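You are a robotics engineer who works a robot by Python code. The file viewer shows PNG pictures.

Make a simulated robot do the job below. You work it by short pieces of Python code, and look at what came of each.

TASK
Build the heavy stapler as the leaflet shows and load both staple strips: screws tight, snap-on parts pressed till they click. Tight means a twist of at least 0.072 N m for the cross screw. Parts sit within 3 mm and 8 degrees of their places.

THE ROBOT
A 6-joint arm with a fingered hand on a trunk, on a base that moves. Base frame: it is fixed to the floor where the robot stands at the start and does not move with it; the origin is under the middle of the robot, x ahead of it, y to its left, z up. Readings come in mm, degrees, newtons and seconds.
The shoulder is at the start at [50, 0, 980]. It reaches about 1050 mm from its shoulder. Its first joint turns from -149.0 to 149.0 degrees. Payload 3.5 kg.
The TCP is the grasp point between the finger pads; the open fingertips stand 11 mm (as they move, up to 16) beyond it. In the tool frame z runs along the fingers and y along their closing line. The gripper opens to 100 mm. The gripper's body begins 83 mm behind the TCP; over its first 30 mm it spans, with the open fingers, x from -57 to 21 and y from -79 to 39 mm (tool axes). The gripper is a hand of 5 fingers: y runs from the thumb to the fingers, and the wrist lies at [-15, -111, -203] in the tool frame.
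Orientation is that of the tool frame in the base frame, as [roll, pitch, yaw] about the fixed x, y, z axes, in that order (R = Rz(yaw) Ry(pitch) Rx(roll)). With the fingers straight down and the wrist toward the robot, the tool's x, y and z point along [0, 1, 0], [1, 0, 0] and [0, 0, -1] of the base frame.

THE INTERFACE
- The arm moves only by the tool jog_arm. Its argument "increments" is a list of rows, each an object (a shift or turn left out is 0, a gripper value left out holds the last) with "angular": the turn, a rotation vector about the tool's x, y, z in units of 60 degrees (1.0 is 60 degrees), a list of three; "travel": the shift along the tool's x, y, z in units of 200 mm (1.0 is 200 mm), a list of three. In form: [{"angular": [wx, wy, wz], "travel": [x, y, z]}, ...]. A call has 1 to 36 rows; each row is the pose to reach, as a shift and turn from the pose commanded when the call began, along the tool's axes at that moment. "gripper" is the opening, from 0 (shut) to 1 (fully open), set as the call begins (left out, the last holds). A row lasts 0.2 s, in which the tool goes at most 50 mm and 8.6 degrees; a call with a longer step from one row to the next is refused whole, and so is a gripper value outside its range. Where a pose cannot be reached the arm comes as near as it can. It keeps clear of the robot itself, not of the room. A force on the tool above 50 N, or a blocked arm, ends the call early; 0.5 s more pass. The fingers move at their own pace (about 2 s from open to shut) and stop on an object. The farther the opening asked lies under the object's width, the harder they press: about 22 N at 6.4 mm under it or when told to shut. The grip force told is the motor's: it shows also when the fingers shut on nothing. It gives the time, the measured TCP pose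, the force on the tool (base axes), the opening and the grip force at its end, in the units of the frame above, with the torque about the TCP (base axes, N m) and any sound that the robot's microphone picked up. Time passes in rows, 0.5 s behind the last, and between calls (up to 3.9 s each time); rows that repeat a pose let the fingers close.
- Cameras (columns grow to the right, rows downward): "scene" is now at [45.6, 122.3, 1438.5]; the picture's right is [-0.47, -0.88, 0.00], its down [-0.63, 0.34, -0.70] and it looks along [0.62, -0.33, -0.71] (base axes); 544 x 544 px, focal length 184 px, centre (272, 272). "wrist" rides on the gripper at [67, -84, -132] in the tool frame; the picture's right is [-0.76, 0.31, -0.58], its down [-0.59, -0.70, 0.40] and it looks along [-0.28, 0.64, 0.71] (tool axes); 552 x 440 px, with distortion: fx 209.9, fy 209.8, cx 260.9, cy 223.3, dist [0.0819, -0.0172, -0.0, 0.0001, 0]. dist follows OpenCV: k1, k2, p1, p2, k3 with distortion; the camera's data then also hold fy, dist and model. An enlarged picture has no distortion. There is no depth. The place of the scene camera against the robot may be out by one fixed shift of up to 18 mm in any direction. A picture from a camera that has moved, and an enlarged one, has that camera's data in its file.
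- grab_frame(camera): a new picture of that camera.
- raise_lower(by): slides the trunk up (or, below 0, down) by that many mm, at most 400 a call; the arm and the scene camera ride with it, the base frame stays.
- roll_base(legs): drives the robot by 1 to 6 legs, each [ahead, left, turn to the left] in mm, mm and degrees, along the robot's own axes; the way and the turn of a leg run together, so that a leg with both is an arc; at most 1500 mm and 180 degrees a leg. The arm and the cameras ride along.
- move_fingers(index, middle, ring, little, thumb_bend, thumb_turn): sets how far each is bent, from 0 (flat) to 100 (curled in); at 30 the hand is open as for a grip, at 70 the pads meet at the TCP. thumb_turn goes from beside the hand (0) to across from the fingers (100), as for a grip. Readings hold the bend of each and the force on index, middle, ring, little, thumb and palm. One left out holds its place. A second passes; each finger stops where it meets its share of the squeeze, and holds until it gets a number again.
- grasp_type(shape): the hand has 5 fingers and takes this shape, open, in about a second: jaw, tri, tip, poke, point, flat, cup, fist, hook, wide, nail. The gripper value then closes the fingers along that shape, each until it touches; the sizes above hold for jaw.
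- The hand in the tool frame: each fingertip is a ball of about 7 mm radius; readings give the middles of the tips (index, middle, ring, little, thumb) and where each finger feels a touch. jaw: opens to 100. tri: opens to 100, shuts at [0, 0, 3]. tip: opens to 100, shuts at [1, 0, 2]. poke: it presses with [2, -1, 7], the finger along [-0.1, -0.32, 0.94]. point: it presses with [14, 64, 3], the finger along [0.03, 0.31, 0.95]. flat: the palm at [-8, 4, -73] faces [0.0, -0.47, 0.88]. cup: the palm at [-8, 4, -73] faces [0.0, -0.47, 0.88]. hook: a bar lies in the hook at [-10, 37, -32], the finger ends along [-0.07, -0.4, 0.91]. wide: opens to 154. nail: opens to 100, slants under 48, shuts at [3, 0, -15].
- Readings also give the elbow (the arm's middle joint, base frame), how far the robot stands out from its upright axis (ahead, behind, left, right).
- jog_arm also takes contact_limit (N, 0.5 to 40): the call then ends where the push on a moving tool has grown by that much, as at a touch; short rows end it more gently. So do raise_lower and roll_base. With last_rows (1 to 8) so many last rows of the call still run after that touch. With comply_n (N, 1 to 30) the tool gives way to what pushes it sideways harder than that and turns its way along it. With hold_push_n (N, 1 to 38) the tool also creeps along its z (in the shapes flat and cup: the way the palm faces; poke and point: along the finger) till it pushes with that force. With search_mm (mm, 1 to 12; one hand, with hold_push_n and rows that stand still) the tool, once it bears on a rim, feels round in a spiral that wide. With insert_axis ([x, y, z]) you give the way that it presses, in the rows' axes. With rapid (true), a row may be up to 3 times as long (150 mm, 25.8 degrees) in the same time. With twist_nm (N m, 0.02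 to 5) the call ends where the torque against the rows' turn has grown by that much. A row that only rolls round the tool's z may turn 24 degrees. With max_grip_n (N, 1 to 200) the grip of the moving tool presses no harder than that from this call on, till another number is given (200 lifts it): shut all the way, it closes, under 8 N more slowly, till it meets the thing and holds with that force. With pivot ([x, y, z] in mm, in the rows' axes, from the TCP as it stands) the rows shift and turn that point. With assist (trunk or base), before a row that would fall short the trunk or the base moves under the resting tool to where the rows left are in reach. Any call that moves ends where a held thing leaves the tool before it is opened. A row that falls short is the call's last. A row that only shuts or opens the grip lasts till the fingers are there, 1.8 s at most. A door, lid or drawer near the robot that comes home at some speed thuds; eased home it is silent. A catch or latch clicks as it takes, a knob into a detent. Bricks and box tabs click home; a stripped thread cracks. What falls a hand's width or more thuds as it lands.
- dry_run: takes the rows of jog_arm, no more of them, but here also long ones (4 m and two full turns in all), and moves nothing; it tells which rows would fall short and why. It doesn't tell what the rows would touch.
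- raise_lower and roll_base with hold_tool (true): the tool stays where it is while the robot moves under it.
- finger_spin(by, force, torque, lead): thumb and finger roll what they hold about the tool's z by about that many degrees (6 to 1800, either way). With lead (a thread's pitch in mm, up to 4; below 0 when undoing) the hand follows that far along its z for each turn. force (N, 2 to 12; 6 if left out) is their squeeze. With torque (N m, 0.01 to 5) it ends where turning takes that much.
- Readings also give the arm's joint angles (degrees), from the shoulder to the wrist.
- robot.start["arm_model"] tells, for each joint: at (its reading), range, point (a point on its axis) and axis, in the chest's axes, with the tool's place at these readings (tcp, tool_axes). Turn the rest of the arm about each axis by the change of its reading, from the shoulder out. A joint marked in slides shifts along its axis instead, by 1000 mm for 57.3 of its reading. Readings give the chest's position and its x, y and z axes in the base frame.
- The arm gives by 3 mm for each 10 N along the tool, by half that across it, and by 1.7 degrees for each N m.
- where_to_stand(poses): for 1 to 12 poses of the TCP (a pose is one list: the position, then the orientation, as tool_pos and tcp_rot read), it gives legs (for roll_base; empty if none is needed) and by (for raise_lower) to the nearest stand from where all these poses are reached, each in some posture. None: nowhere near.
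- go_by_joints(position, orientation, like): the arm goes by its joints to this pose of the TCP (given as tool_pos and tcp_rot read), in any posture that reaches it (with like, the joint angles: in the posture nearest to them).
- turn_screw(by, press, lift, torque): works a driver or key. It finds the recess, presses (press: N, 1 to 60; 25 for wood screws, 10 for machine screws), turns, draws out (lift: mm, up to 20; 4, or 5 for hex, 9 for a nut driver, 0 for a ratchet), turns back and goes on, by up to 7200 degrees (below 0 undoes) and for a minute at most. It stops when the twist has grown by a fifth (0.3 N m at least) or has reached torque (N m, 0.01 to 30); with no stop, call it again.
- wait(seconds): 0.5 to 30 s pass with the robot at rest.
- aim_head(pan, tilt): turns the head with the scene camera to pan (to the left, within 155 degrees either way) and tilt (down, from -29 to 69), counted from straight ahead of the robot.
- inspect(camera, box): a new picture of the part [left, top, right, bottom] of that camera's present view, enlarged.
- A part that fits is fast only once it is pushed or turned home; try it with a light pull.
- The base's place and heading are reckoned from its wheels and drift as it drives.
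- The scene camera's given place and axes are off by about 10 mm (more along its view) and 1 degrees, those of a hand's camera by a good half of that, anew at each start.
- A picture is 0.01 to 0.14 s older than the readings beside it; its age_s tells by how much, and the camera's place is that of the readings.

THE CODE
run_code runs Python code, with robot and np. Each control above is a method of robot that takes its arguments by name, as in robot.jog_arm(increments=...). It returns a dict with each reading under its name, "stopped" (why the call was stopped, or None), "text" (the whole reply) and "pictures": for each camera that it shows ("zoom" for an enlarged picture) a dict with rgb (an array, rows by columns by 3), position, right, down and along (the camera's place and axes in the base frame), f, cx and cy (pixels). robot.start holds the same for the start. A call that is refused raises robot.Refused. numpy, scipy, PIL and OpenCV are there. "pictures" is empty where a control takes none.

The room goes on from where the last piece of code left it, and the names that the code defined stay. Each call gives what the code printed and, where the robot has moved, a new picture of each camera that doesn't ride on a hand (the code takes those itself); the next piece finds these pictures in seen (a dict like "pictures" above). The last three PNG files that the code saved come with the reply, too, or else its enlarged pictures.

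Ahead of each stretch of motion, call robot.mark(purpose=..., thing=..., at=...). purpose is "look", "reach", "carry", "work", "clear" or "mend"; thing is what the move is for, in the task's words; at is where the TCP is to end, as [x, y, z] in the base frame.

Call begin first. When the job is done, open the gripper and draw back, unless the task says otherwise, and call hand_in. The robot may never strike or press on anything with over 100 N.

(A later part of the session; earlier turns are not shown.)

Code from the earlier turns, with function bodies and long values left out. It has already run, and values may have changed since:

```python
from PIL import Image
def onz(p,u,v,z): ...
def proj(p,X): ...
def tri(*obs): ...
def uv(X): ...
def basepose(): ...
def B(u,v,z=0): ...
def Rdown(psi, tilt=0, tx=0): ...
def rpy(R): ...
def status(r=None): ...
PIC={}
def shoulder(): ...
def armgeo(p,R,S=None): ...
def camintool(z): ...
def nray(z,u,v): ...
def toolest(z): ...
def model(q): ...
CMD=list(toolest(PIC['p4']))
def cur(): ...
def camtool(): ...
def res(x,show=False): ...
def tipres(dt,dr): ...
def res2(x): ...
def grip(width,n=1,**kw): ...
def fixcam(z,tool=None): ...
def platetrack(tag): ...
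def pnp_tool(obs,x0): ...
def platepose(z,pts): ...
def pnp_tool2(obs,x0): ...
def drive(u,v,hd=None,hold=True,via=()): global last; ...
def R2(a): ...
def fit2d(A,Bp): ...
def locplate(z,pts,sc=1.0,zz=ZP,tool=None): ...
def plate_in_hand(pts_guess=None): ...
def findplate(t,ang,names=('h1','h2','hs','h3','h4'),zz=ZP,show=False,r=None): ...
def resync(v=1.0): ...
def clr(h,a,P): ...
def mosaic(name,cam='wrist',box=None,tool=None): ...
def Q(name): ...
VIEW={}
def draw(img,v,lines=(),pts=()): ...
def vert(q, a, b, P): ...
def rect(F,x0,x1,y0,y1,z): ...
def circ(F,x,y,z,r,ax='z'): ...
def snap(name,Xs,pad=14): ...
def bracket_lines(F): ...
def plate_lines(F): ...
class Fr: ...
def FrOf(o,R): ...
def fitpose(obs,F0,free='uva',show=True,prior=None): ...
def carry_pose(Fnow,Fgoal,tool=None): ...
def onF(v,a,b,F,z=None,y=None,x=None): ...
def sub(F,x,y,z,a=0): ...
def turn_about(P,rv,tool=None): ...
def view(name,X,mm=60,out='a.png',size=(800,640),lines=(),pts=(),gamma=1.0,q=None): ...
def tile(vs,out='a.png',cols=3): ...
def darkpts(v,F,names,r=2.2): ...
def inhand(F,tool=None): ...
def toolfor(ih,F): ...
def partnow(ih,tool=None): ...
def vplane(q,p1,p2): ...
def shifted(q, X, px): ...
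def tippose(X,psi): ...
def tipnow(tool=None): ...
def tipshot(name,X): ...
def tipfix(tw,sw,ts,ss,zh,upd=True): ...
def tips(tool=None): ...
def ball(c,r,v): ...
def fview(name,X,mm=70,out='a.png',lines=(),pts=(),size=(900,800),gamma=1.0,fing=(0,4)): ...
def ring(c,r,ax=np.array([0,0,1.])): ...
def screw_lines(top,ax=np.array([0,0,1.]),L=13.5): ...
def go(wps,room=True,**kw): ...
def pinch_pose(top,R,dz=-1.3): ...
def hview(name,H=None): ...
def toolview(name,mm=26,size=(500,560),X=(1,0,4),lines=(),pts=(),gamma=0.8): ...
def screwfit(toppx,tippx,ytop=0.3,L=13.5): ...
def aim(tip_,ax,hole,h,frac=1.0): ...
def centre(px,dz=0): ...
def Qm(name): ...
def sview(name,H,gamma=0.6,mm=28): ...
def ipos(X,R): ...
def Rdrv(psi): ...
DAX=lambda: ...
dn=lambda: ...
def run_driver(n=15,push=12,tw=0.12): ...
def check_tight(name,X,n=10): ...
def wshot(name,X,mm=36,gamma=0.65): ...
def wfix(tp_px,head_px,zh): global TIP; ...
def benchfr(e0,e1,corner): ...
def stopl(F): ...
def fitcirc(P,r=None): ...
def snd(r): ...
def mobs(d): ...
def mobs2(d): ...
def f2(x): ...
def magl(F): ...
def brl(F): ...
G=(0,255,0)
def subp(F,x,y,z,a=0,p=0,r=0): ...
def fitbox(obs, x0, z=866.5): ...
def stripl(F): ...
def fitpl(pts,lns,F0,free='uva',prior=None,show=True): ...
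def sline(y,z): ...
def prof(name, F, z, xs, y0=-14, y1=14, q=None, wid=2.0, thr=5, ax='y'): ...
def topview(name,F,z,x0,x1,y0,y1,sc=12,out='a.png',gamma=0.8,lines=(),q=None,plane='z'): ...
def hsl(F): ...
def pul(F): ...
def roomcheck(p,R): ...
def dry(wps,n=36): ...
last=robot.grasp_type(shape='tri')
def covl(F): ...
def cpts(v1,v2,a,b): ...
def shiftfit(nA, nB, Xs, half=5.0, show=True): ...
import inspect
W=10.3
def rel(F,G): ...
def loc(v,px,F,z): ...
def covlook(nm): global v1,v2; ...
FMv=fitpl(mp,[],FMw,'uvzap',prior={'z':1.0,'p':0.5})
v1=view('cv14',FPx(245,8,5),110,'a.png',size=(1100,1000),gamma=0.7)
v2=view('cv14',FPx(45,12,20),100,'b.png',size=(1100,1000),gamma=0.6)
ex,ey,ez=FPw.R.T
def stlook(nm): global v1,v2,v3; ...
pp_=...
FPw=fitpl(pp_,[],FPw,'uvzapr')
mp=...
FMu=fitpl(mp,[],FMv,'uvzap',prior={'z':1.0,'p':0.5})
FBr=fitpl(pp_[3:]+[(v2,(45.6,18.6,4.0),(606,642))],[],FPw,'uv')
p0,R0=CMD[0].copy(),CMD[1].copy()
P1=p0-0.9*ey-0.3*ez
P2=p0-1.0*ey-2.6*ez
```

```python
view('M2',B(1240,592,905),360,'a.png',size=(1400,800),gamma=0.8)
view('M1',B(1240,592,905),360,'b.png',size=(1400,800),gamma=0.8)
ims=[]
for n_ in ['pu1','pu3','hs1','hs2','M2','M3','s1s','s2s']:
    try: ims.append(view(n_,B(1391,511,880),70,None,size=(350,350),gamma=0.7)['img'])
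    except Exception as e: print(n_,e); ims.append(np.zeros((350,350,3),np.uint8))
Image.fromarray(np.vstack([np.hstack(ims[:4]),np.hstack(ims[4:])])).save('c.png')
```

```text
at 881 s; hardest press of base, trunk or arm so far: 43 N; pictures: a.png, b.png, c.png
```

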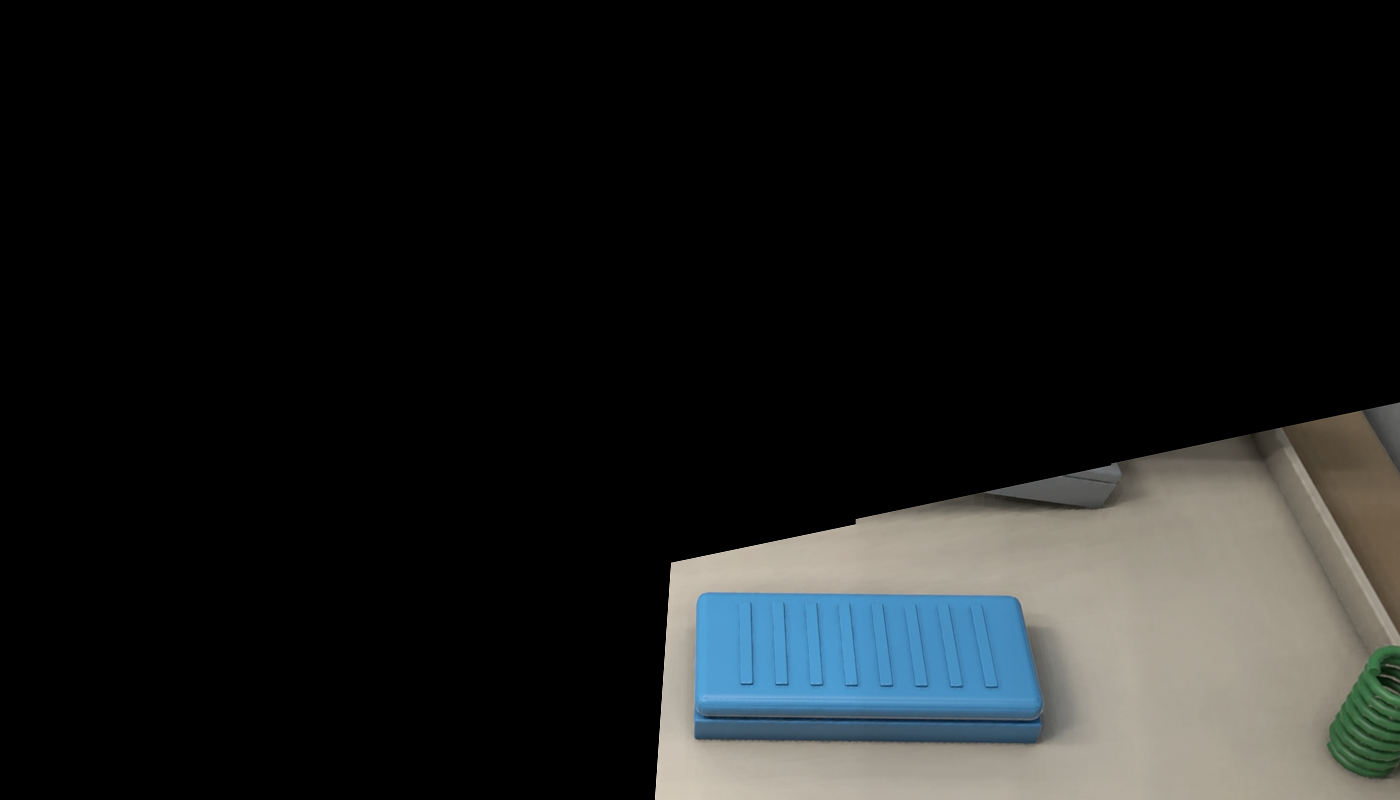

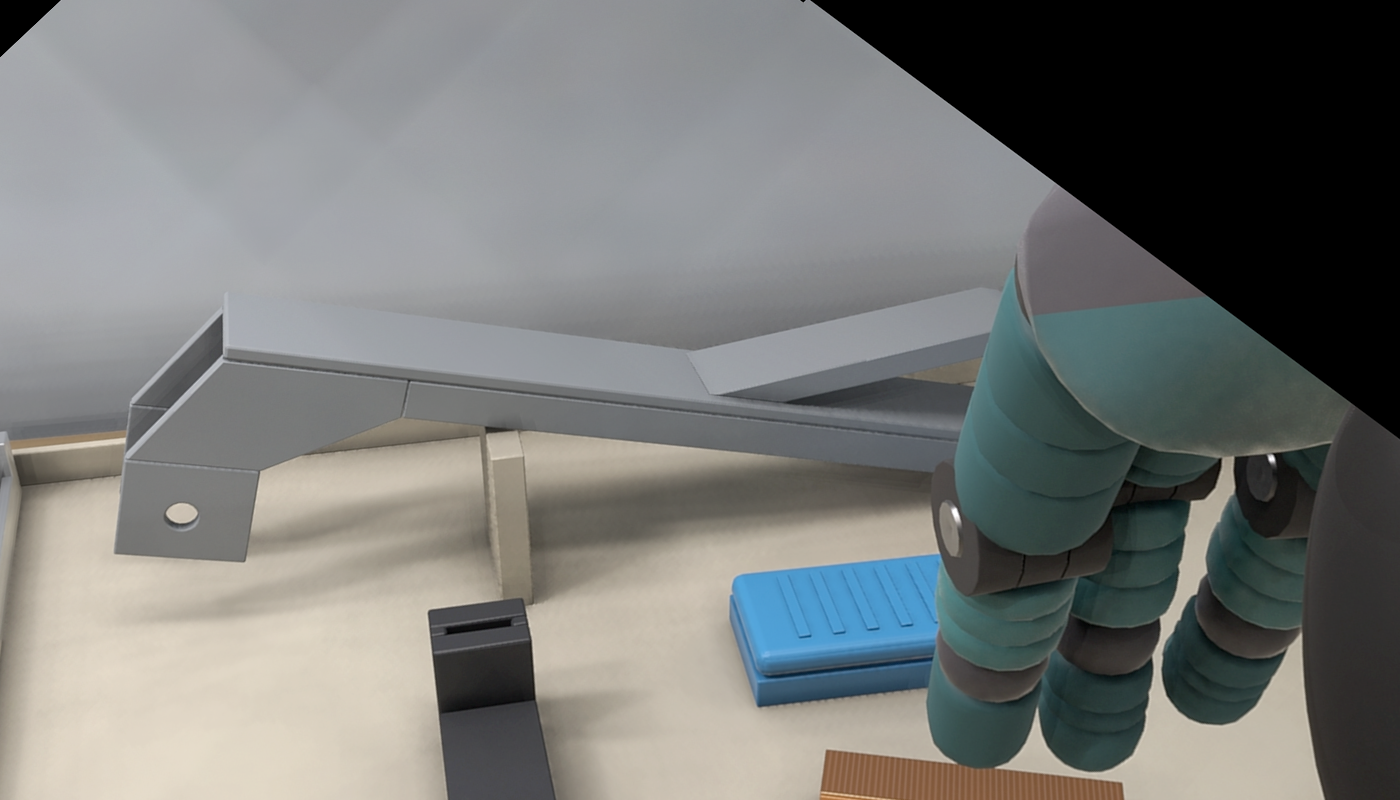

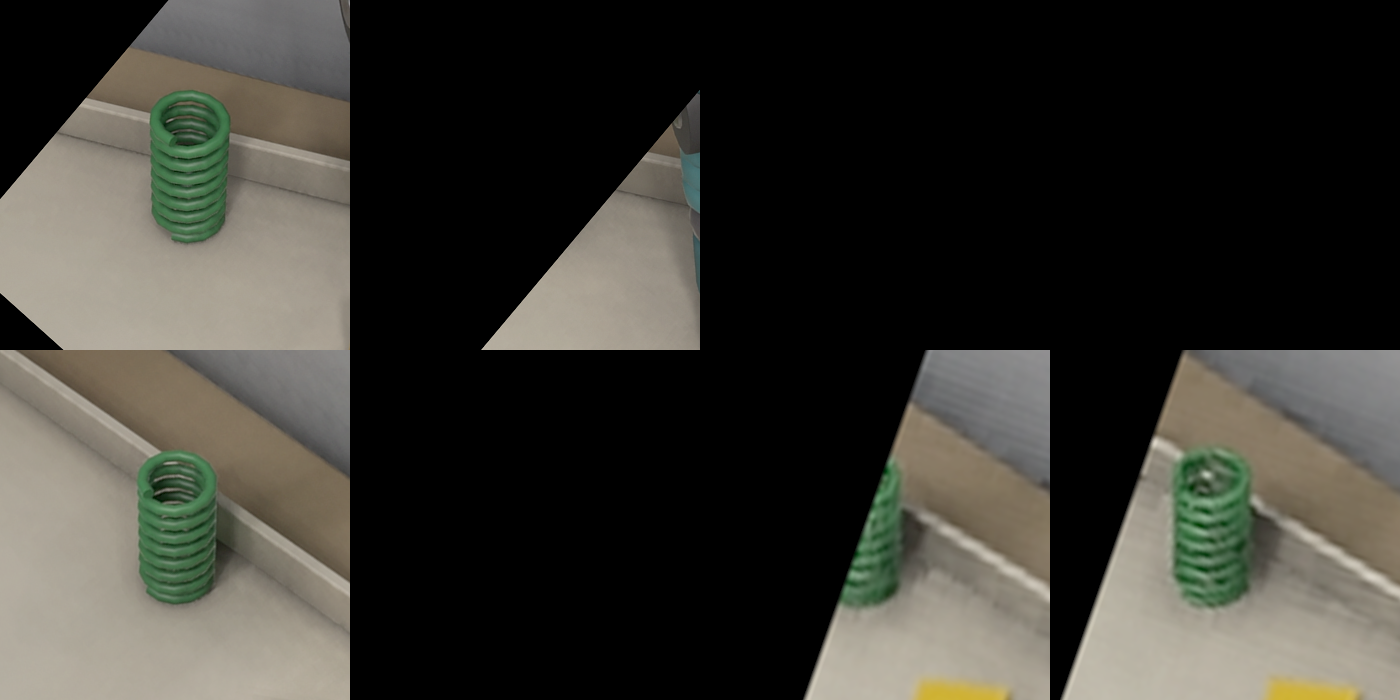

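```python
va=view('pu1',B(1391,511,880),70,None,size=(350,350))
print('top',uv(onz(va,190,120,894.5)) if True else 0, 'bottom near',uv(onz(va,190,242,866.5)))
vb=view('M2',B(1391,511,880),70,None,size=(350,350))
X,e=tri((va,190,120),(vb,177,132)); print(uv(X),e)
full=robot.grab_frame(camera='scene')['pictures']['scene']
pp=proj(full,np.array([B(1090,650,866),B(1420,480,866),B(1420,600,940),B(1090,650,950),B(1200,340,866)])); print(pp)
b=[pp[:,0].min()-5,pp[:,1].min()-5,pp[:,0].max()+5,pp[:,1].max()+5]
b[2]=max(b[2],b[0]+90); b[3]=max(b[3],b[1]+90)
mosaic('sc1','scene',box=b)
view('sc1',B(1260,560,890),380,'a.png',size=(1200,900),gamma=0.8,pts=[X])
```

```text
top [1392.77  508.58  894.5 ] bottom near [1386.07  506.06  866.5 ]
[1387.41  506.7   898.91] [0.8, 0.8]
[[142.41 318.62]
 [205.21 280.67]
 [184.55 268.55]
 [134.24 308.6 ]
 [207.79 313.93]]
at 881 s; hardest press of base, trunk or arm so far: 43 N; pictures: a.png
```

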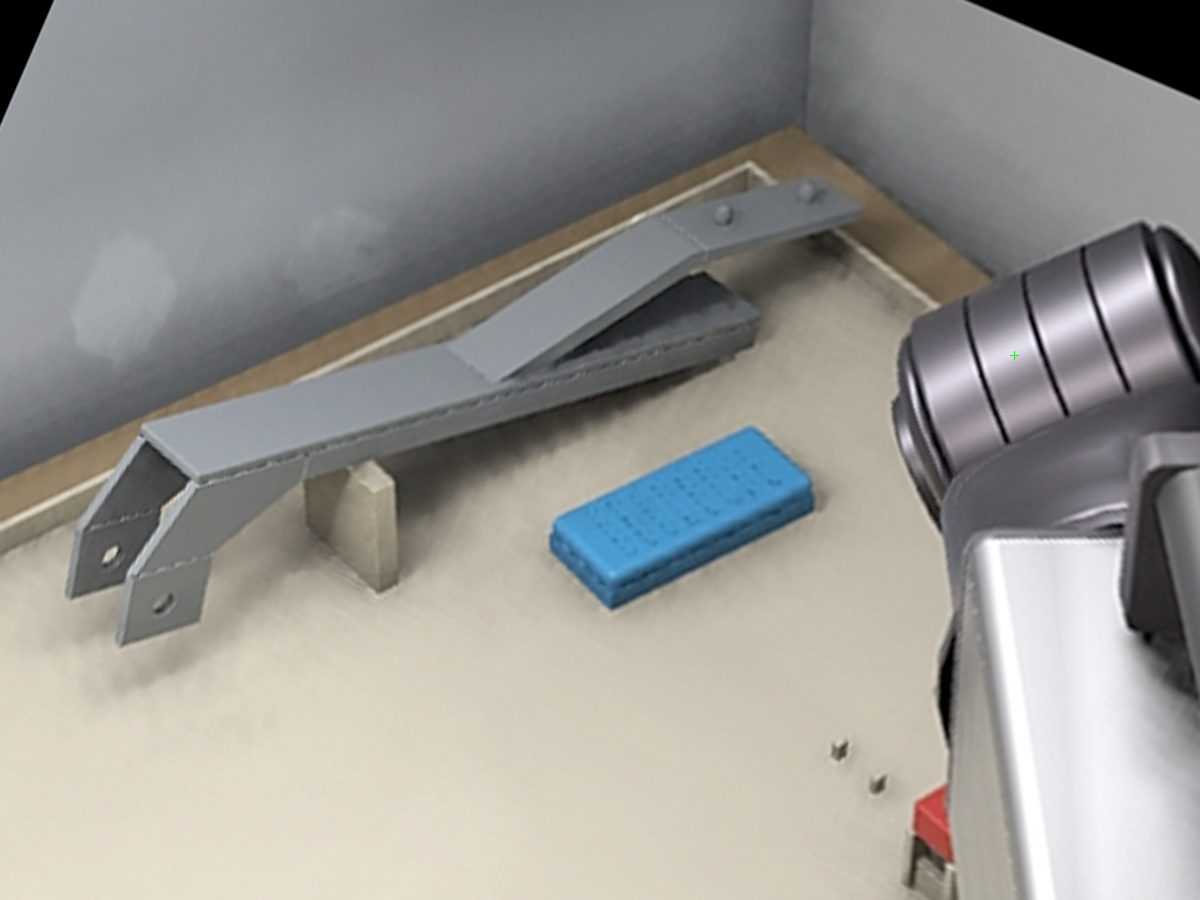

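```python
vs=VIEW['a']
vm1=view('M1',B(1240,592,905),360,None,size=(1400,800)); vm4=view('M4',B(1240,592,905),330,None,size=(1400,800)); vm2=view('M2',B(1240,592,905),360,None,size=(1400,800))
HP={'ear rear bottom':[(vs,118,645),(vm1,114,553),(vm4,84,560)],
    'ear front bottom':[(vs,200,622),(vm1,246,561),(vm4,223,573)],
    'hole':[(vs,163,603),(vm1,181,515),(vm4,157,520)],
    'ear rear top':[(vs,131,578),(vm1,125,460),(vm4,104,453)],
    'ear front top':[(vs,211,555),(vm1,259,470),(vm4,243,468)],
    'top rear near':[(vs,195,476),(vm1,224,349),(vm4,214,333)],
    'top rear far':[(vs,142,426),(vm1,226,293),(vm4,208,282)],
    'flange start bottom':[(vs,305,477),(vm1,405,417),(vm4,398,413)],
    'ramp foot near':[(vs,492,381),(vm1,712,394)],
    'ramp foot far':[(vs,447,343),(vm1,689,351)],
    'ramp top far':[(vs,662,213),(vm1,981,288)],
    'pad corner':[(vs,613,608),(vm1,760,706),(vm2,695,740)],
    'front flange bottom':[(vs,752,347),(vm2,1103,508)],
    'rest foot':[(vs,379,592),(vm1,505,606)]}
HX={}
for k,o in HP.items():
    X,e=tri(*o); HX[k]=X; print(k,uv(X),e)
for z in (905,915,925): print(z,uv(onz(vs,861,206,z)),uv(onz(vs,815,175,z)))
```

```text
ear rear bottom [1095.64  584.09  884.12] [0.3, 2.0, 2.3]
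ear front bottom [1125.02  584.99  876.37] [0.8, 1.8, 2.3]
hole [1112.32  583.94  892.34] [0.4, 1.9, 2.2]
ear rear top [1102.6   583.46  909.5 ] [0.9, 1.9, 2.6]
ear front top [1131.49  585.09  901.69] [1.4, 1.7, 2.6]
top rear near [1128.48  585.16  934.78] [0.7, 1.9, 2.5]
top rear far [1127.52  612.36  936.52] [1.2, 1.8, 2.5]
flange start bottom [1167.11  586.63  911.43] [0.5, 1.6, 2.0]
ramp foot near [1243.35  594.24  904.76] [0.5, 0.5]
ramp foot far [1241.98  616.62  906.23] [0.5, 0.5]
ramp top far [1324.67  612.45  920.04] [1.4, 1.4]
pad corner [1237.11  520.81  862.92] [1.9, 1.4, 1.7]
front flange bottom [1359.25  603.11  850.88] [0.9, 0.9]
rest foot [1185.4   577.52  858.45] [0.3, 0.3]
905 [1393.55  590.2   905.  ] [1392.21  612.53  905.  ]
915 [1384.94  580.86  915.  ] [1383.61  602.91  915.  ]
925 [1376.33  571.52  925.  ] [1375.02  593.28  925.  ]
at 881 s; hardest press of base, trunk or arm so far: 43 N; pictures: none, as the robot has not moved
```

```python
GS=B(1393,508.7,866.5)
for psi in (15,30,45):
    for tx in (0,-6,6,10):
        R=Rdown(psi,0,tx); p=GS+np.array([0,0,22.5])
        print(psi,tx,armgeo(p,R),roomcheck(p,R),armgeo(p+np.array([0,0,40]),R)['L'])
```

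```text
15 0 {'W': array([1289.66,  465.48, 1092.  ]), 'L': 834, 'elev': -8, 'bend': 55} ['hand near side wall', 'hand near side wall'] 830
15 -6 {'W': array([1269.76,  460.15, 1079.29]), 'L': 821, 'elev': -9, 'bend': 51} ['hand near side wall'] 815
15 6 {'W': array([1310.75,  471.13, 1102.49]), 'L': 850, 'elev': -7, 'bend': 60} ['hand near side wall', 'hand near side wall'] 846
15 10 {'W': array([1325.34,  475.04, 1108.19]), 'L': 861, 'elev': -7, 'bend': 63} ['hand near side wall', 'hand near side wall', 'hand near side wall'] 857
30 0 {'W': array([1304.37,  440.21, 1092.  ]), 'L': 823, 'elev': -8, 'bend': 49} ['hand near side wall', 'hand near side wall'] 818
30 -6 {'W': array([1286.52,  429.9 , 1079.29]), 'L': 806, 'elev': -9, 'bend': 43} ['hand near side wall', 'hand near side wall'] 801
30 6 {'W': array([1323.27,  451.12, 1102.49]), 'L': 841, 'elev': -7, 'bend': 55} ['hand near side wall', 'hand near side wall'] 837
30 10 {'W': array([1336.36,  458.68, 1108.19]), 'L': 854, 'elev': -7, 'bend': 59} ['hand near side wall', 'hand near side wall'] 851
45 0 {'W': array([1325.12,  419.6 , 1092.  ]), 'L': 819, 'elev': -8, 'bend': 45} ['hand near side wall', 'hand near side wall'] 815
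45 -6 {'W': array([1310.54,  405.03, 1079.29]), 'L': 801, 'elev': -9, 'bend': 38} ['hand near side wall'] 796
45 6 {'W': array([1340.55,  435.04, 1102.49]), 'L': 839, 'elev': -7, 'bend': 52} ['hand near side wall', 'hand near side wall'] 835
45 10 {'W': array([1351.24,  445.72, 1108.19]), 'L': 854, 'elev': -7, 'bend': 56} ['hand near side wall', 'hand near side wall'] 850
at 881 s; hardest press of base, trunk or arm so far: 43 N; pictures: none, as the robot has not moved
```

```python
p0,R0=CMD[0].copy(),CMD[1].copy()
W1=(B(1246,186,962),R0); W2=(B(1250,290,990),Rdown(-45,4)); W3=(B(1270,420,985),Rdown(10,0))
print(dry([W1,W2,W3]))
robot.mark(purpose='clear',thing='cover',at=W1[0].tolist())
grip(42,n=3); status()
robot.mark(purpose='reach',thing='green spring',at=(GS+np.array([0,0,22.5])).tolist())
go([W1,W2,W3],blend=18)
```

```text
every row is in reach
fingertips at the last pose, as now bent (base frame): [[1275.0, -446.0, 982.0], [1268.0, -462.0, 982.0], [1233.0, -460.0, 1040.0], [1230.0, -469.0, 1048.0], [1245.0, -440.0, 982.0]]
t 882.7 uv [1245.07  185.24  919.9 ] psi -94.7 zaxis [ 10.2  -0.8 -56.4] F [0.05 0.42 0.1 ] T [-12.  16. -10.] w 41.5 gf 0.2 ff [0.0, 0.0, 0.0, 0.0, 0.1, 0.1] J [-7.9, 81.8, 0.0, 9.7, -27.8, -108.1, 148.0] stop None {}
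t 886.4 uv [1270.58  419.85  985.  ] psi 9.9 zaxis [  0.2  -0.1 -57.3] F [-0.13  0.66 -0.6 ] T [30. 11. 10.] w 41.5 gf 0.1 ff [0.1, 0.0, 0.0, 0.1, 0.0, 0.0] J [-15.0, 88.1, 0.0, 12.2, -30.5, -65.5, 57.1] stop None {}
   cmd [1270.47  419.92  984.91] meas-cmd [ 0.63 -0.11 -0.12] [-0.03 -0.2  -0.21]
at 886 s; hardest press of base, trunk or arm so far: 43 N; pictures: scene
```

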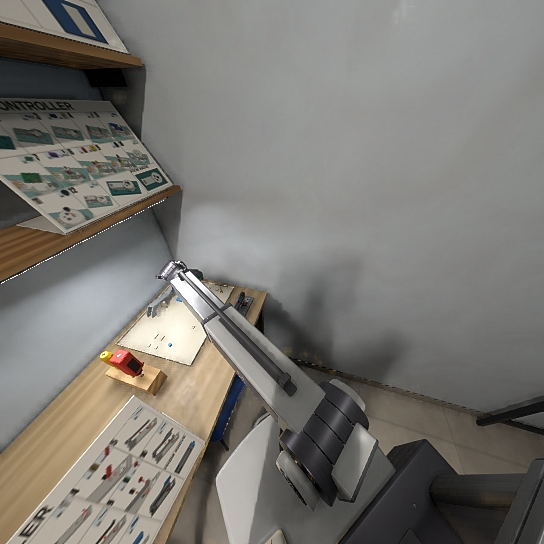

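```python
print(uv(basepose()[0]),basepose()[1]+37.85, last['robot stands out'] if 'robot stands out' in last else [k for k in last.keys()])
drive(845,-241,hold=False)
last=robot.grasp_type(shape='tip'); resync(); status()
mosaic('M5')
view('M5',B(1393,508.7,880),90,'a.png',size=(900,800),gamma=0.7,lines=[(ring(GS,7.7),G),(ring(GS+np.array([0,0,28]),7.7),G)])
view('M5',B(1290,540,890),420,'b.png',size=(1400,1000),gamma=0.8)
print(uv(shoulder()))
```

```text
[ 780.53 -246.28    0.  ] 44.35 ['stopped', 'text', 'time_s', 'tool_pos', 'tcp_rot', 'ft_force', 'wrist_torque', 'grip_width', 'gripper_force', 'shape', 'bend', 'finger forces', 'fingertips', 'joint angles', 'elbow', "joints allow a turn about the tool's z of", 'trunk travel left (down, up)', 'robot x, y, heading', 'stands out', 'chest position', 'chest axes', 'head pan, tilt', 'hardest press of base, trunk or arm so far', 'pictures']
t 887.5 uv [1334.11  425.78  987.6 ] psi 9.6 zaxis [  0.3   0.  -57.3] F [-0.32  0.25 -0.4 ] T [ 23. -46.   0.] w 41.5 gf 0.1 ff [0.0, 0.1, 0.0, 0.0, 0.1, 0.1] J [-15.0, 88.1, 0.0, 12.1, -30.5, -65.4, 57.3] stop None {}
   base [ 839.02 -240.72] 44.6
t 888.4 uv [1334.33  424.69  985.1 ] psi 9.6 zaxis [  0.2   0.  -57.3] F [ 0.14 -0.02  0.5 ] T [ -6.   8. -10.] w 98.3 gf 0.0 ff [0.0, 0.1, 0.0, 0.0, 0.1, 0.0] J [-14.9, 88.1, 0.0, 12.1, -30.5, -65.4, 57.3] stop None {}
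[ 877.15 -203.84 1210.9 ]
at 888 s; hardest press of base, trunk or arm so far: 43 N; pictures: scene, a.png, b.png
```

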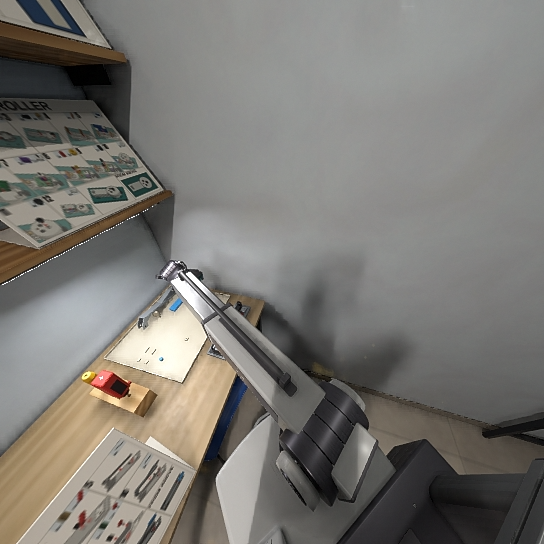

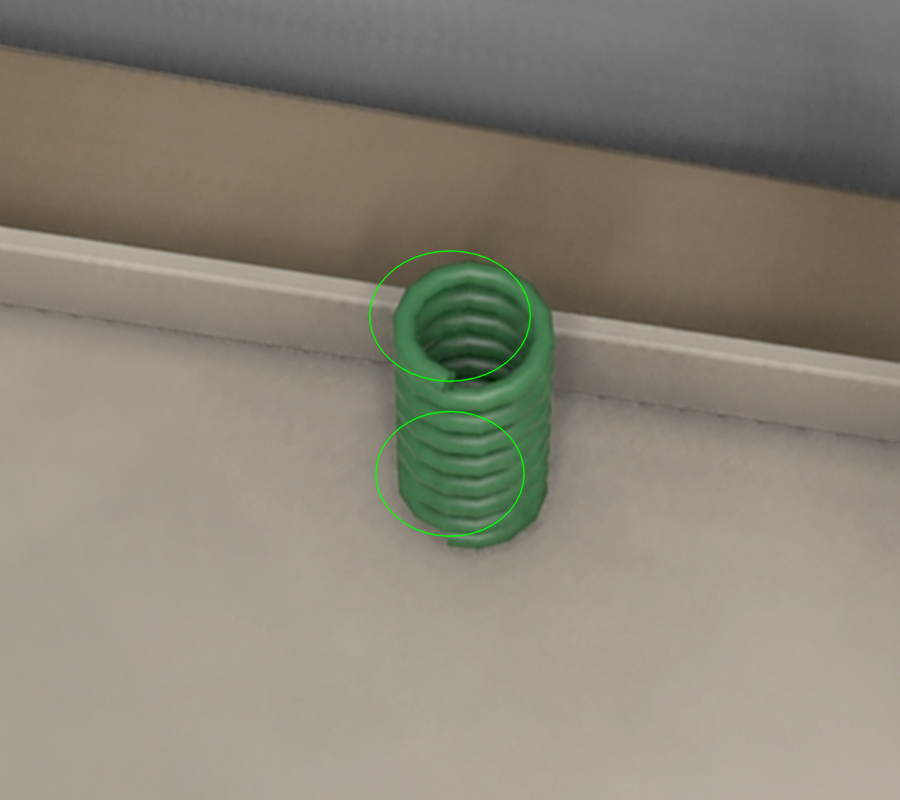

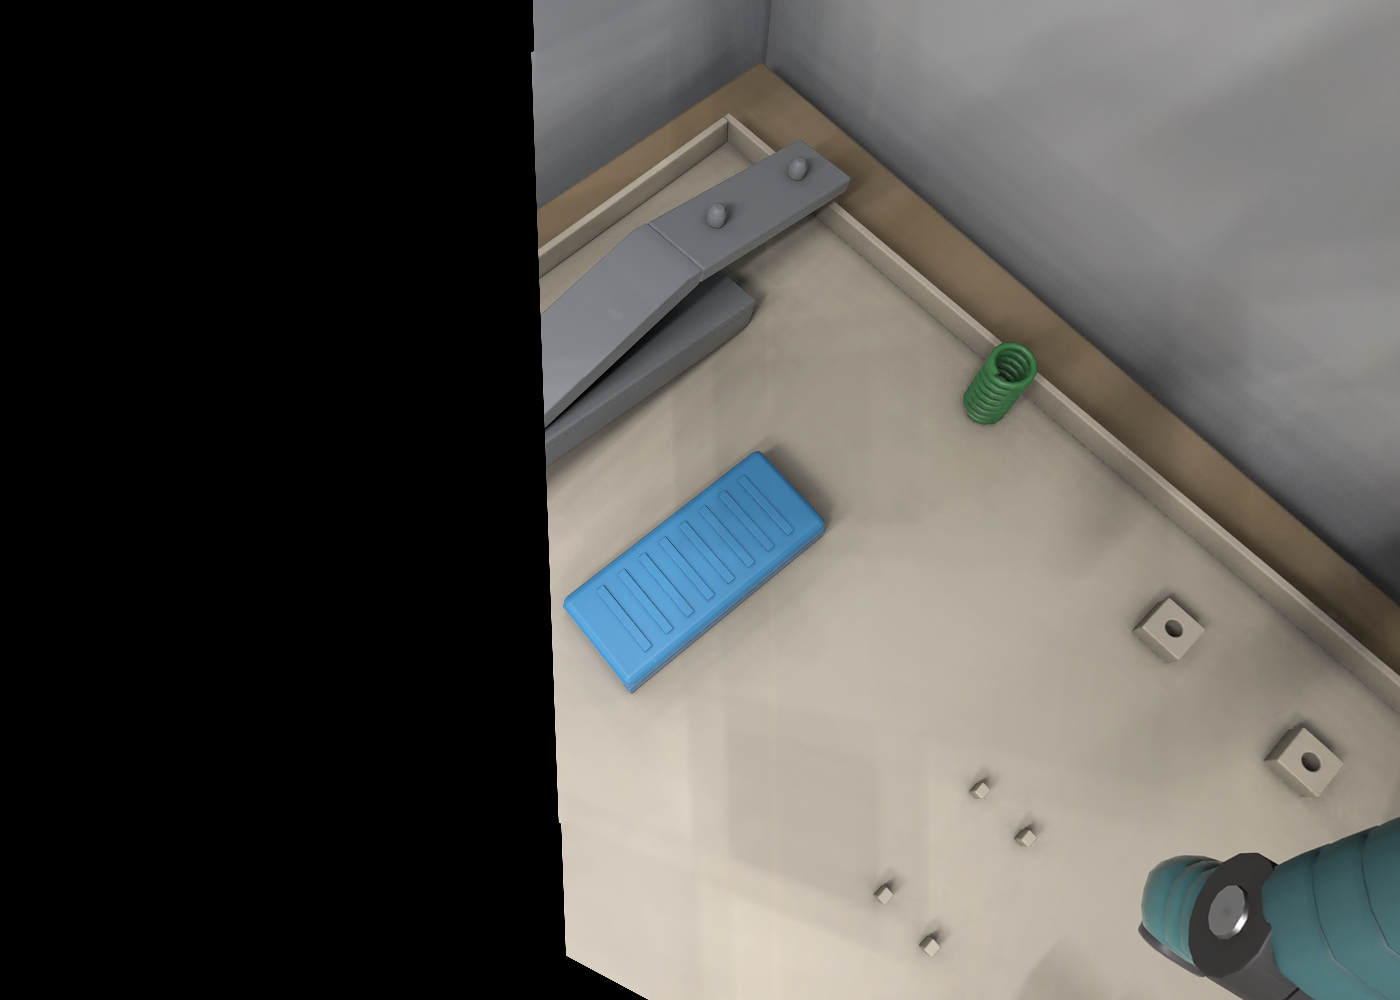

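```python
va=VIEW['a']
Pb=onz(va,474,484,866.5); print('bottom centre',uv(Pb),'top',vert(va,473,326,Pb))
print('wall',uv(onz(va,0,45,860)),uv(onz(va,900,197,860)),'rim',uv(onz(va,0,245,876.5)),uv(onz(va,900,375,876.5)), 'rim foot',uv(onz(va,0,305,866.5)))
vb=VIEW['b']; print('corner',uv(onz(vb,763,63,860)))
GS=Pb
for psi,tilt,tx in [(10,0,0),(10,0,-4),(5,0,-4),(10,-6,-4)]:
    R=Rdown(psi,tilt,tx); p=GS+np.array([0,0,22.5]); print(psi,tilt,tx,armgeo(p,R),[uv(p+R@np.array(c_))[0] for c_ in ([-58,42,-40],[24,50,-40],[-20,50,-40])])
print(last['fingertips'],last['bend'])
```

```text
bottom centre [1392.13  506.    866.5 ] top (np.float64(894.5872076323888), np.float64(0.2891604759847724))
wall [1446.28  572.97  860.  ] [1443.31  466.1   860.  ] rim [1405.89  559.38  876.5 ] [1406.91  464.59  876.5 ] rim foot [1405.14  560.5   866.5 ]
corner [1449.23  675.31  860.  ]
10 0 0 {'W': array([1285.42,  471.96, 1092.  ]), 'L': 798, 'elev': -9, 'bend': 59} [np.float64(1443.562649346252), np.float64(1437.2019608016615), np.float64(1444.8424806190062)]
10 0 -4 {'W': array([1271.74,  469.54, 1083.76]), 'L': 791, 'elev': -9, 'bend': 57} [np.float64(1440.7140251276285), np.float64(1434.3341450455175), np.float64(1441.9746648628625)]
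5 0 -4 {'W': array([1269.02,  480.18, 1083.76]), 'L': 799, 'elev': -9, 'bend': 61} [np.float64(1436.1427780731447), np.float64(1436.9461513108427), np.float64(1440.7810039917397)]
10 -6 -4 {'W': array([1268.19,  489.67, 1084.26]), 'L': 806, 'elev': -9, 'bend': 62} [np.float64(1439.881394599253), np.float64(1433.5693887769196), np.float64(1441.1680530272645)]
[[1.2, 54.0, -0.8], [-8.7, -10.2, -29.6], [-24.1, -15.3, -41.2], [-33.0, -15.6, -49.4], [0.1, -56.7, 2.6]] [32.0, 89.0, 94.0, 96.0, 32.0, 98.0]
at 888 s; hardest press of base, trunk or arm so far: 43 N; pictures: none, as the robot has not moved
```

```python
Rg=Rdown(7,0,-5); ez0=np.array([0,0,1.])
def tcp_for(ballmid,R,off=(0.6,0,2.5)): return ballmid-R@np.array(off)
Pg=tcp_for(GS+20*ez0,Rg)
print(uv(Pg),armgeo(Pg,Rg))
robot.mark(purpose='reach',thing='green spring',at=Pg.tolist())
go([(B(1370,490,950),Rg),(Pg+27*ez0,Rg)],room=False,step=22,gripper=0.29,hold=1)
snap('gs1',[GS+np.array(d_) for d_ in ([25,25,0],[-25,-25,0],[25,-25,70],[-25,25,70])])
fview('gs1',GS+25*ez0,90,'a.png',lines=[(ring(GS,7.7),G),(ring(GS+28*ez0,7.7),G)],gamma=0.7)
print(last['fingertips'],[uv(t_) for t_ in tips()])
```

```text
[1391.99  505.38  888.99] {'W': array([1266.5 ,  474.86, 1081.54]), 'L': 793, 'elev': -9, 'bend': 59}
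t 890.7 uv [1392.85  506.    916.1 ] psi 7.2 zaxis [  4.9   0.7 -57.1] F [ 0.65 -0.51  0.  ] T [-26.  18. -20.] w 28.0 gf 0.0 ff [0.1, 0.0, 0.0, 0.0, 0.1, 0.0] J [-15.5, 82.6, 0.0, 17.8, -37.8, -60.2, 65.7] stop None {}
   cmd [1392.35  505.55  915.86] meas-cmd [ 0.61  0.29 -0.23] [0.12 0.03 0.22]
[[3.6, 4.1, -0.4], [-9.4, -13.3, -36.1], [-24.6, -18.6, -43.4], [-32.0, -16.5, -53.6], [2.0, -8.7, -2.4]] [array([1395.92,  509.63,  916.62]), array([1377.26,  494.15,  950.65]), array([1373.28,  478.32,  957.44]), array([1375.39,  471.11,  967.77]), array([1383.29,  506.43,  917.49])]
at 891 s; hardest press of base, trunk or arm so far: 43 N; pictures: scene, a.png
```

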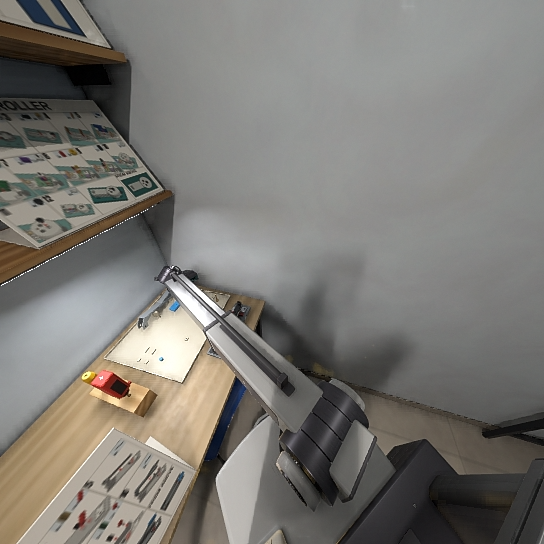

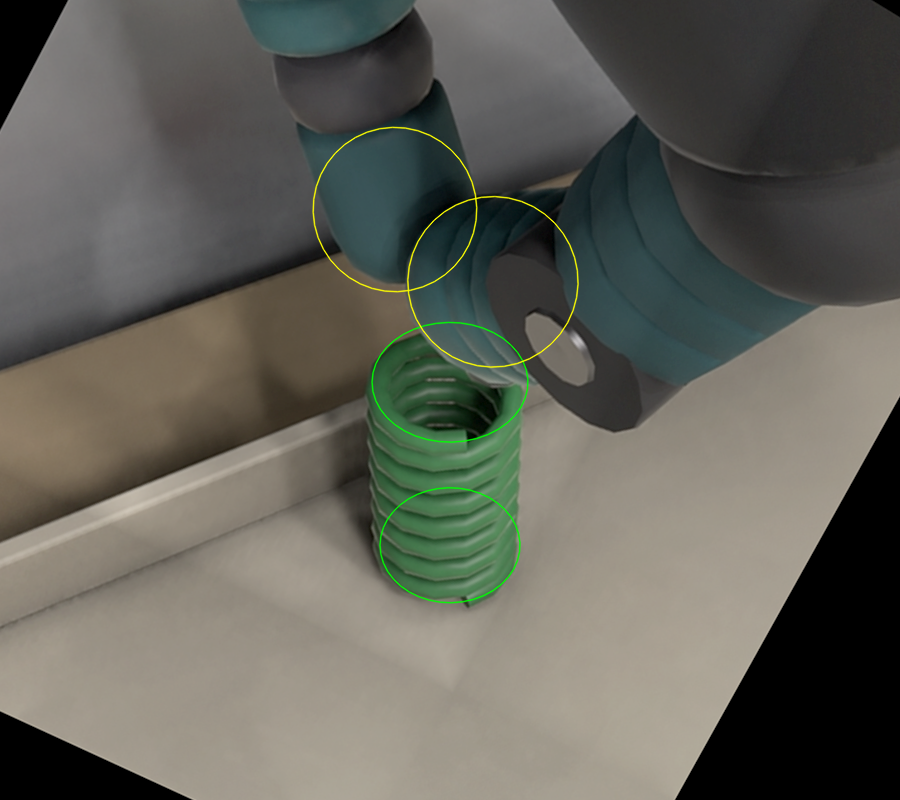

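```python
print(last['text'])
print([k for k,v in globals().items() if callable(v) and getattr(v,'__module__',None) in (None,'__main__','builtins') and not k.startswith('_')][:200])
```

```text
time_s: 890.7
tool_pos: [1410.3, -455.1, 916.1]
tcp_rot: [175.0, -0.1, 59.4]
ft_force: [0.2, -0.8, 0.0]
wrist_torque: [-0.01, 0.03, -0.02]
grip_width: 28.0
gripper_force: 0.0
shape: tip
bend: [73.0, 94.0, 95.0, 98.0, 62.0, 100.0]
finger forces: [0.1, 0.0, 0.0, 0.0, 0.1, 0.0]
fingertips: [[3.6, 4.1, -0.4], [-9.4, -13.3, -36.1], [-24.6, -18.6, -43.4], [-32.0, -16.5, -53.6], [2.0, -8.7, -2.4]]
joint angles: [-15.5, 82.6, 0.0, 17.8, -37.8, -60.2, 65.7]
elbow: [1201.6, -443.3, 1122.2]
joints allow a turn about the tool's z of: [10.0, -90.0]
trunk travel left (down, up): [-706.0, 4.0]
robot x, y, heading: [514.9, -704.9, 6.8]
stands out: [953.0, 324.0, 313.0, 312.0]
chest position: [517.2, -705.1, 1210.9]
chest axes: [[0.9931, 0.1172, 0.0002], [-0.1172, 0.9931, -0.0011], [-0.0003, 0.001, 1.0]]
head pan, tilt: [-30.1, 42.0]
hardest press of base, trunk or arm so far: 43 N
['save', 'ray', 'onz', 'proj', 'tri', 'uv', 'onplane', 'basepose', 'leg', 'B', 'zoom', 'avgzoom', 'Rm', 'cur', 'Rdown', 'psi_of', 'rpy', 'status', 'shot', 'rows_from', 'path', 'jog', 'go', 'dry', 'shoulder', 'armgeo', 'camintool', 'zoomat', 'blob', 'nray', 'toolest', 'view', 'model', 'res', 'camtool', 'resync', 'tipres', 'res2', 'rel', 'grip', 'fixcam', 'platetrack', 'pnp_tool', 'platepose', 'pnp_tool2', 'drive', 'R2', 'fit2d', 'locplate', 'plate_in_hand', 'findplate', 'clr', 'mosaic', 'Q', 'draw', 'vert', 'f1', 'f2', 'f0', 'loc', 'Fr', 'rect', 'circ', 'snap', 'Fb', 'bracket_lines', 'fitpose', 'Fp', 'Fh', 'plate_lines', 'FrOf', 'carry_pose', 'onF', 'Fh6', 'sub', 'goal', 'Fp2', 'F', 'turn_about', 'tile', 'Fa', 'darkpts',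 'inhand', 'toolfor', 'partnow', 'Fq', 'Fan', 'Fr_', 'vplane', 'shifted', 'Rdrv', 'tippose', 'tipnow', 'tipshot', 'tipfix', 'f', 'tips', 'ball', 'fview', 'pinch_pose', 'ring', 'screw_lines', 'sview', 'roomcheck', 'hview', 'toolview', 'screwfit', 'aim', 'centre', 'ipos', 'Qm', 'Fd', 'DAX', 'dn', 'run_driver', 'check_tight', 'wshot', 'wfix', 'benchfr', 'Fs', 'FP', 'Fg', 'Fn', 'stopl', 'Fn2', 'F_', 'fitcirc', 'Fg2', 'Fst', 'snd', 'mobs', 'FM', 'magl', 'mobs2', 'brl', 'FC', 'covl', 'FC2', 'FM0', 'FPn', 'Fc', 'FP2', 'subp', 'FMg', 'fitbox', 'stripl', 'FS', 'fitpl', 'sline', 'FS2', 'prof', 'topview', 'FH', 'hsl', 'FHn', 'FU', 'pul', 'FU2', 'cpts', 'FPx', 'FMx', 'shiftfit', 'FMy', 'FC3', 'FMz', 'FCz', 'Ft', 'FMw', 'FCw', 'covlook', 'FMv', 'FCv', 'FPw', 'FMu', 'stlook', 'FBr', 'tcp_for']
at 891 s; hardest press of base, trunk or arm so far: 43 N; pictures: none, as the robot has not moved
```

```python
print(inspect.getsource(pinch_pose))
import linecache,sys
hits=[]
for k,v in list(linecache.cache.items()):
    try: src=''.join(v[2])
    except Exception: continue
    if "shape='tip'" in src or 'shape="tip"' in src: hits.append((k,src))
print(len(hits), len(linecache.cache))
for k,src in hits[-5:]:
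    print('-----',k); print('\n'.join([l for l in src.splitlines() if 'grip' in l or 'grasp_type' in l][:8]))
```

```text
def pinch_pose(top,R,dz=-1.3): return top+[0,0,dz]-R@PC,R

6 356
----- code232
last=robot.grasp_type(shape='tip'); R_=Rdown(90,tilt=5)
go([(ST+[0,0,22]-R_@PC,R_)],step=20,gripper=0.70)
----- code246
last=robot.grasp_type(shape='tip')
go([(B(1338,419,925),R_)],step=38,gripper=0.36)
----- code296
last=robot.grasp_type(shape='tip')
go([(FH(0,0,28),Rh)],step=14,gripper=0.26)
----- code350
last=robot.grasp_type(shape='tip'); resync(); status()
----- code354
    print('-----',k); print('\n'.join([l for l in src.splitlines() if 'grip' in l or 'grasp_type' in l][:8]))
at 891 s; hardest press of base, trunk or arm so far: 43 N; pictures: none, as the robot has not moved
```

```python
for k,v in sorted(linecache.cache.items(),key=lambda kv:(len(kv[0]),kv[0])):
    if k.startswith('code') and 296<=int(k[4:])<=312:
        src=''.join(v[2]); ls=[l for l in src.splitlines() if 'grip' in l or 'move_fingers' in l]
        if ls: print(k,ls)
ims=[]
for n_ in ['hs1','hs2','pu1','pu2']:
    t=PIC[n_]['tool']; ims.append(view(n_,t[0],90,None,size=(450,450),gamma=0.7)['img'])
Image.fromarray(np.vstack([np.hstack(ims[:2]),np.hstack(ims[2:])])).save('c.png')
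r=robot.wait(seconds=0.5) if False else None
```

```text
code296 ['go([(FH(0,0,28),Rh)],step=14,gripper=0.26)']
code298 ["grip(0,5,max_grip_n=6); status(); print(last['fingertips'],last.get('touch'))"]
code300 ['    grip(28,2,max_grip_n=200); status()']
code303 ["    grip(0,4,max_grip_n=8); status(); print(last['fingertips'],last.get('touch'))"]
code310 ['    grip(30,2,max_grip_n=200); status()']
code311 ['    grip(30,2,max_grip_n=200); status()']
at 891 s; hardest press of base, trunk or arm so far: 43 N; pictures: c.png
```

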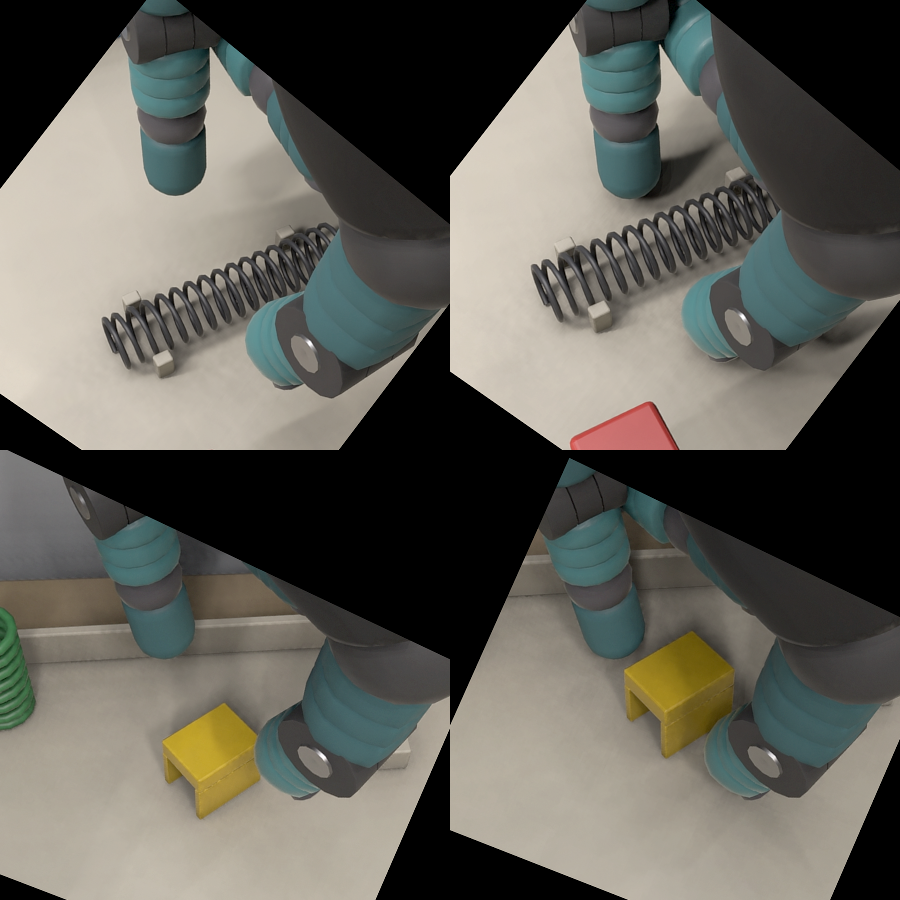

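```python
robot.mark(purpose='mend',thing='pinch opening for the green spring',at=CMD[0].tolist())
grip(33,3); status(); print(last['fingertips'],last['bend'],last.get('touch'))
```

```text
t 891.6 uv [1392.79  506.08  916.2 ] psi 7.2 zaxis [  4.9   0.7 -57.1] F [-0.31  0.39  0.7 ] T [28. -4. 40.] w 35.5 gf 0.0 ff [0.1, 0.0, 0.1, 0.0, 0.0, 0.1] J [-15.5, 82.6, 0.0, 17.8, -37.8, -60.2, 65.7] stop None {}
[[0.4, 23.0, 4.2], [-9.6, -11.5, -32.5], [-24.2, -15.7, -41.1], [-33.0, -16.0, -49.6], [-0.2, -23.9, 2.3]] [56.0, 91.0, 93.0, 96.0, 57.0, 100.0] None
at 892 s; hardest press of base, trunk or arm so far: 43 N; pictures: scene
```

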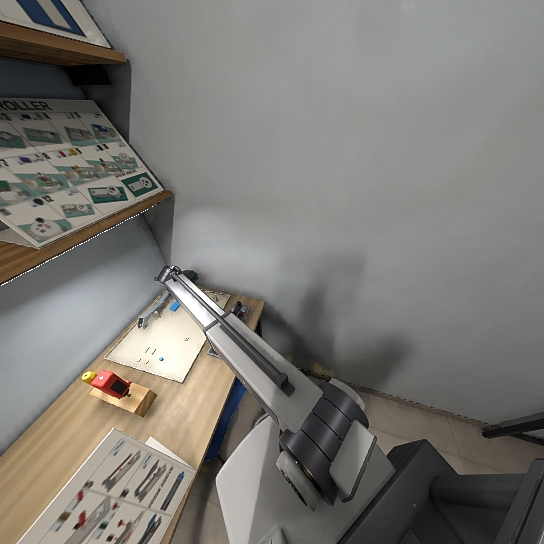

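```python
va=VIEW['a']; Pb=onz(va,445,546,866.5); print(uv(Pb),vert(va,445,386,Pb)); GS=Pb
Pg=tcp_for(GS+19.5*ez0,Rg)
robot.mark(purpose='reach',thing='green spring',at=Pg.tolist())
go([(Pg,Rg)],room=False,step=7,contact_limit=4)
snap('gs2',[GS+np.array(d_) for d_ in ([25,25,0],[-25,-25,0],[25,-25,50],[-25,25,50])])
fview('gs2',GS+18*ez0,80,'a.png',lines=[(ring(GS,7.7),G),(ring(GS+28*ez0,7.7),G)],gamma=0.7)
print(last['fingertips'],[uv(t_) for t_ in tips()])
```

```text
[1392.14  506.62  866.5 ] (np.float64(894.0245566150073), np.float64(0.055171480698862366))
t 893.3 uv [1393.29  506.09  888.  ] psi 7.2 zaxis [  4.9   0.7 -57.1] F [-0.3  -0.11  0.1 ] T [-18.  24.  20.] w 35.5 gf 0.2 ff [0.1, 0.0, 0.1, 0.0, 0.0, 0.1] J [-15.6, 80.6, 0.0, 18.0, -38.6, -58.7, 67.2] stop None {}
   cmd [1392.44  506.35  888.34] meas-cmd [ 1.17  0.92 -0.38] [0.1  0.05 0.22]
[[0.4, 23.0, 4.2], [-9.6, -11.5, -32.5], [-24.2, -15.7, -41.1], [-33.0, -16.0, -49.6], [-0.2, -23.9, 2.3]] [array([1415.5 ,  509.62,  886.16]), array([1379.46,  495.04,  919.71]), array([1376.36,  479.94,  927.91]), array([1376.42,  471.07,  936.34]), array([1369.04,  503.25,  883.97])]
at 893 s; hardest press of base, trunk or arm so far: 43 N; pictures: scene, a.png
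```

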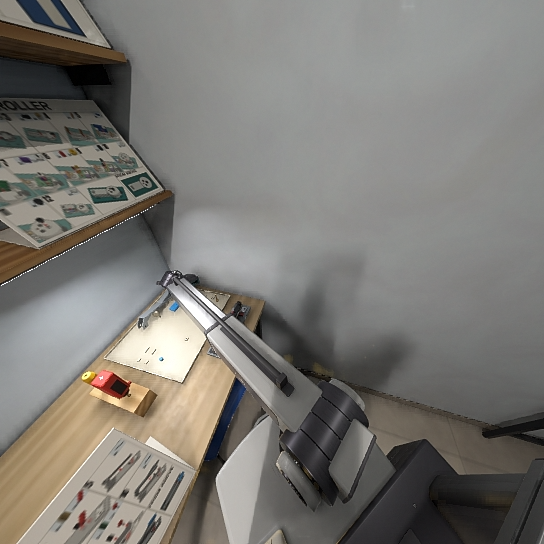

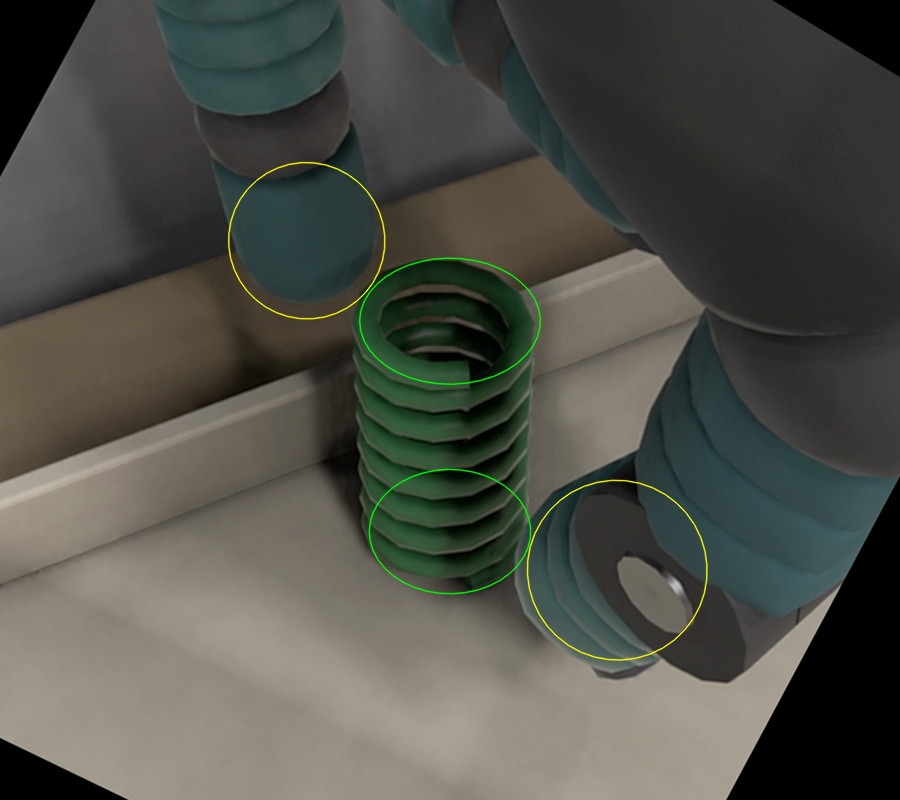

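```python
grip(0,5,max_grip_n=6); status(); print(last['fingertips'],last.get('touch'))
snap('gs3',[GS+np.array(d_) for d_ in ([25,25,0],[-25,-25,0],[25,-25,50],[-25,25,50])])
fview('gs3',GS+18*ez0,70,'a.png',lines=[(ring(GS,7.7),G),(ring(GS+28*ez0,7.7),G)],gamma=0.6)
```

```text
t 896.2 uv [1393.35  506.01  888.2 ] psi 7.2 zaxis [  4.9   0.7 -57.1] F [ 1.03  0.8  -0.1 ] T [ 30.  11. -10.] w 17.3 gf 6.4 ff [5.3, 0.1, 0.0, 0.1, 5.3, 0.0] J [-15.6, 80.6, 0.0, 18.0, -38.6, -58.7, 67.2] stop None {}
[[0.6, 16.2, 3.1], [-8.1, -16.0, -48.4], [-22.7, -19.4, -53.6], [-31.6, -16.4, -61.7], [-0.2, -10.0, 2.1]] [[-0.3, 11.0, 3.2], None, None, None, [1.2, -4.0, 2.2]]
at 896 s; hardest press of base, trunk or arm so far: 43 N; pictures: scene, a.png
```

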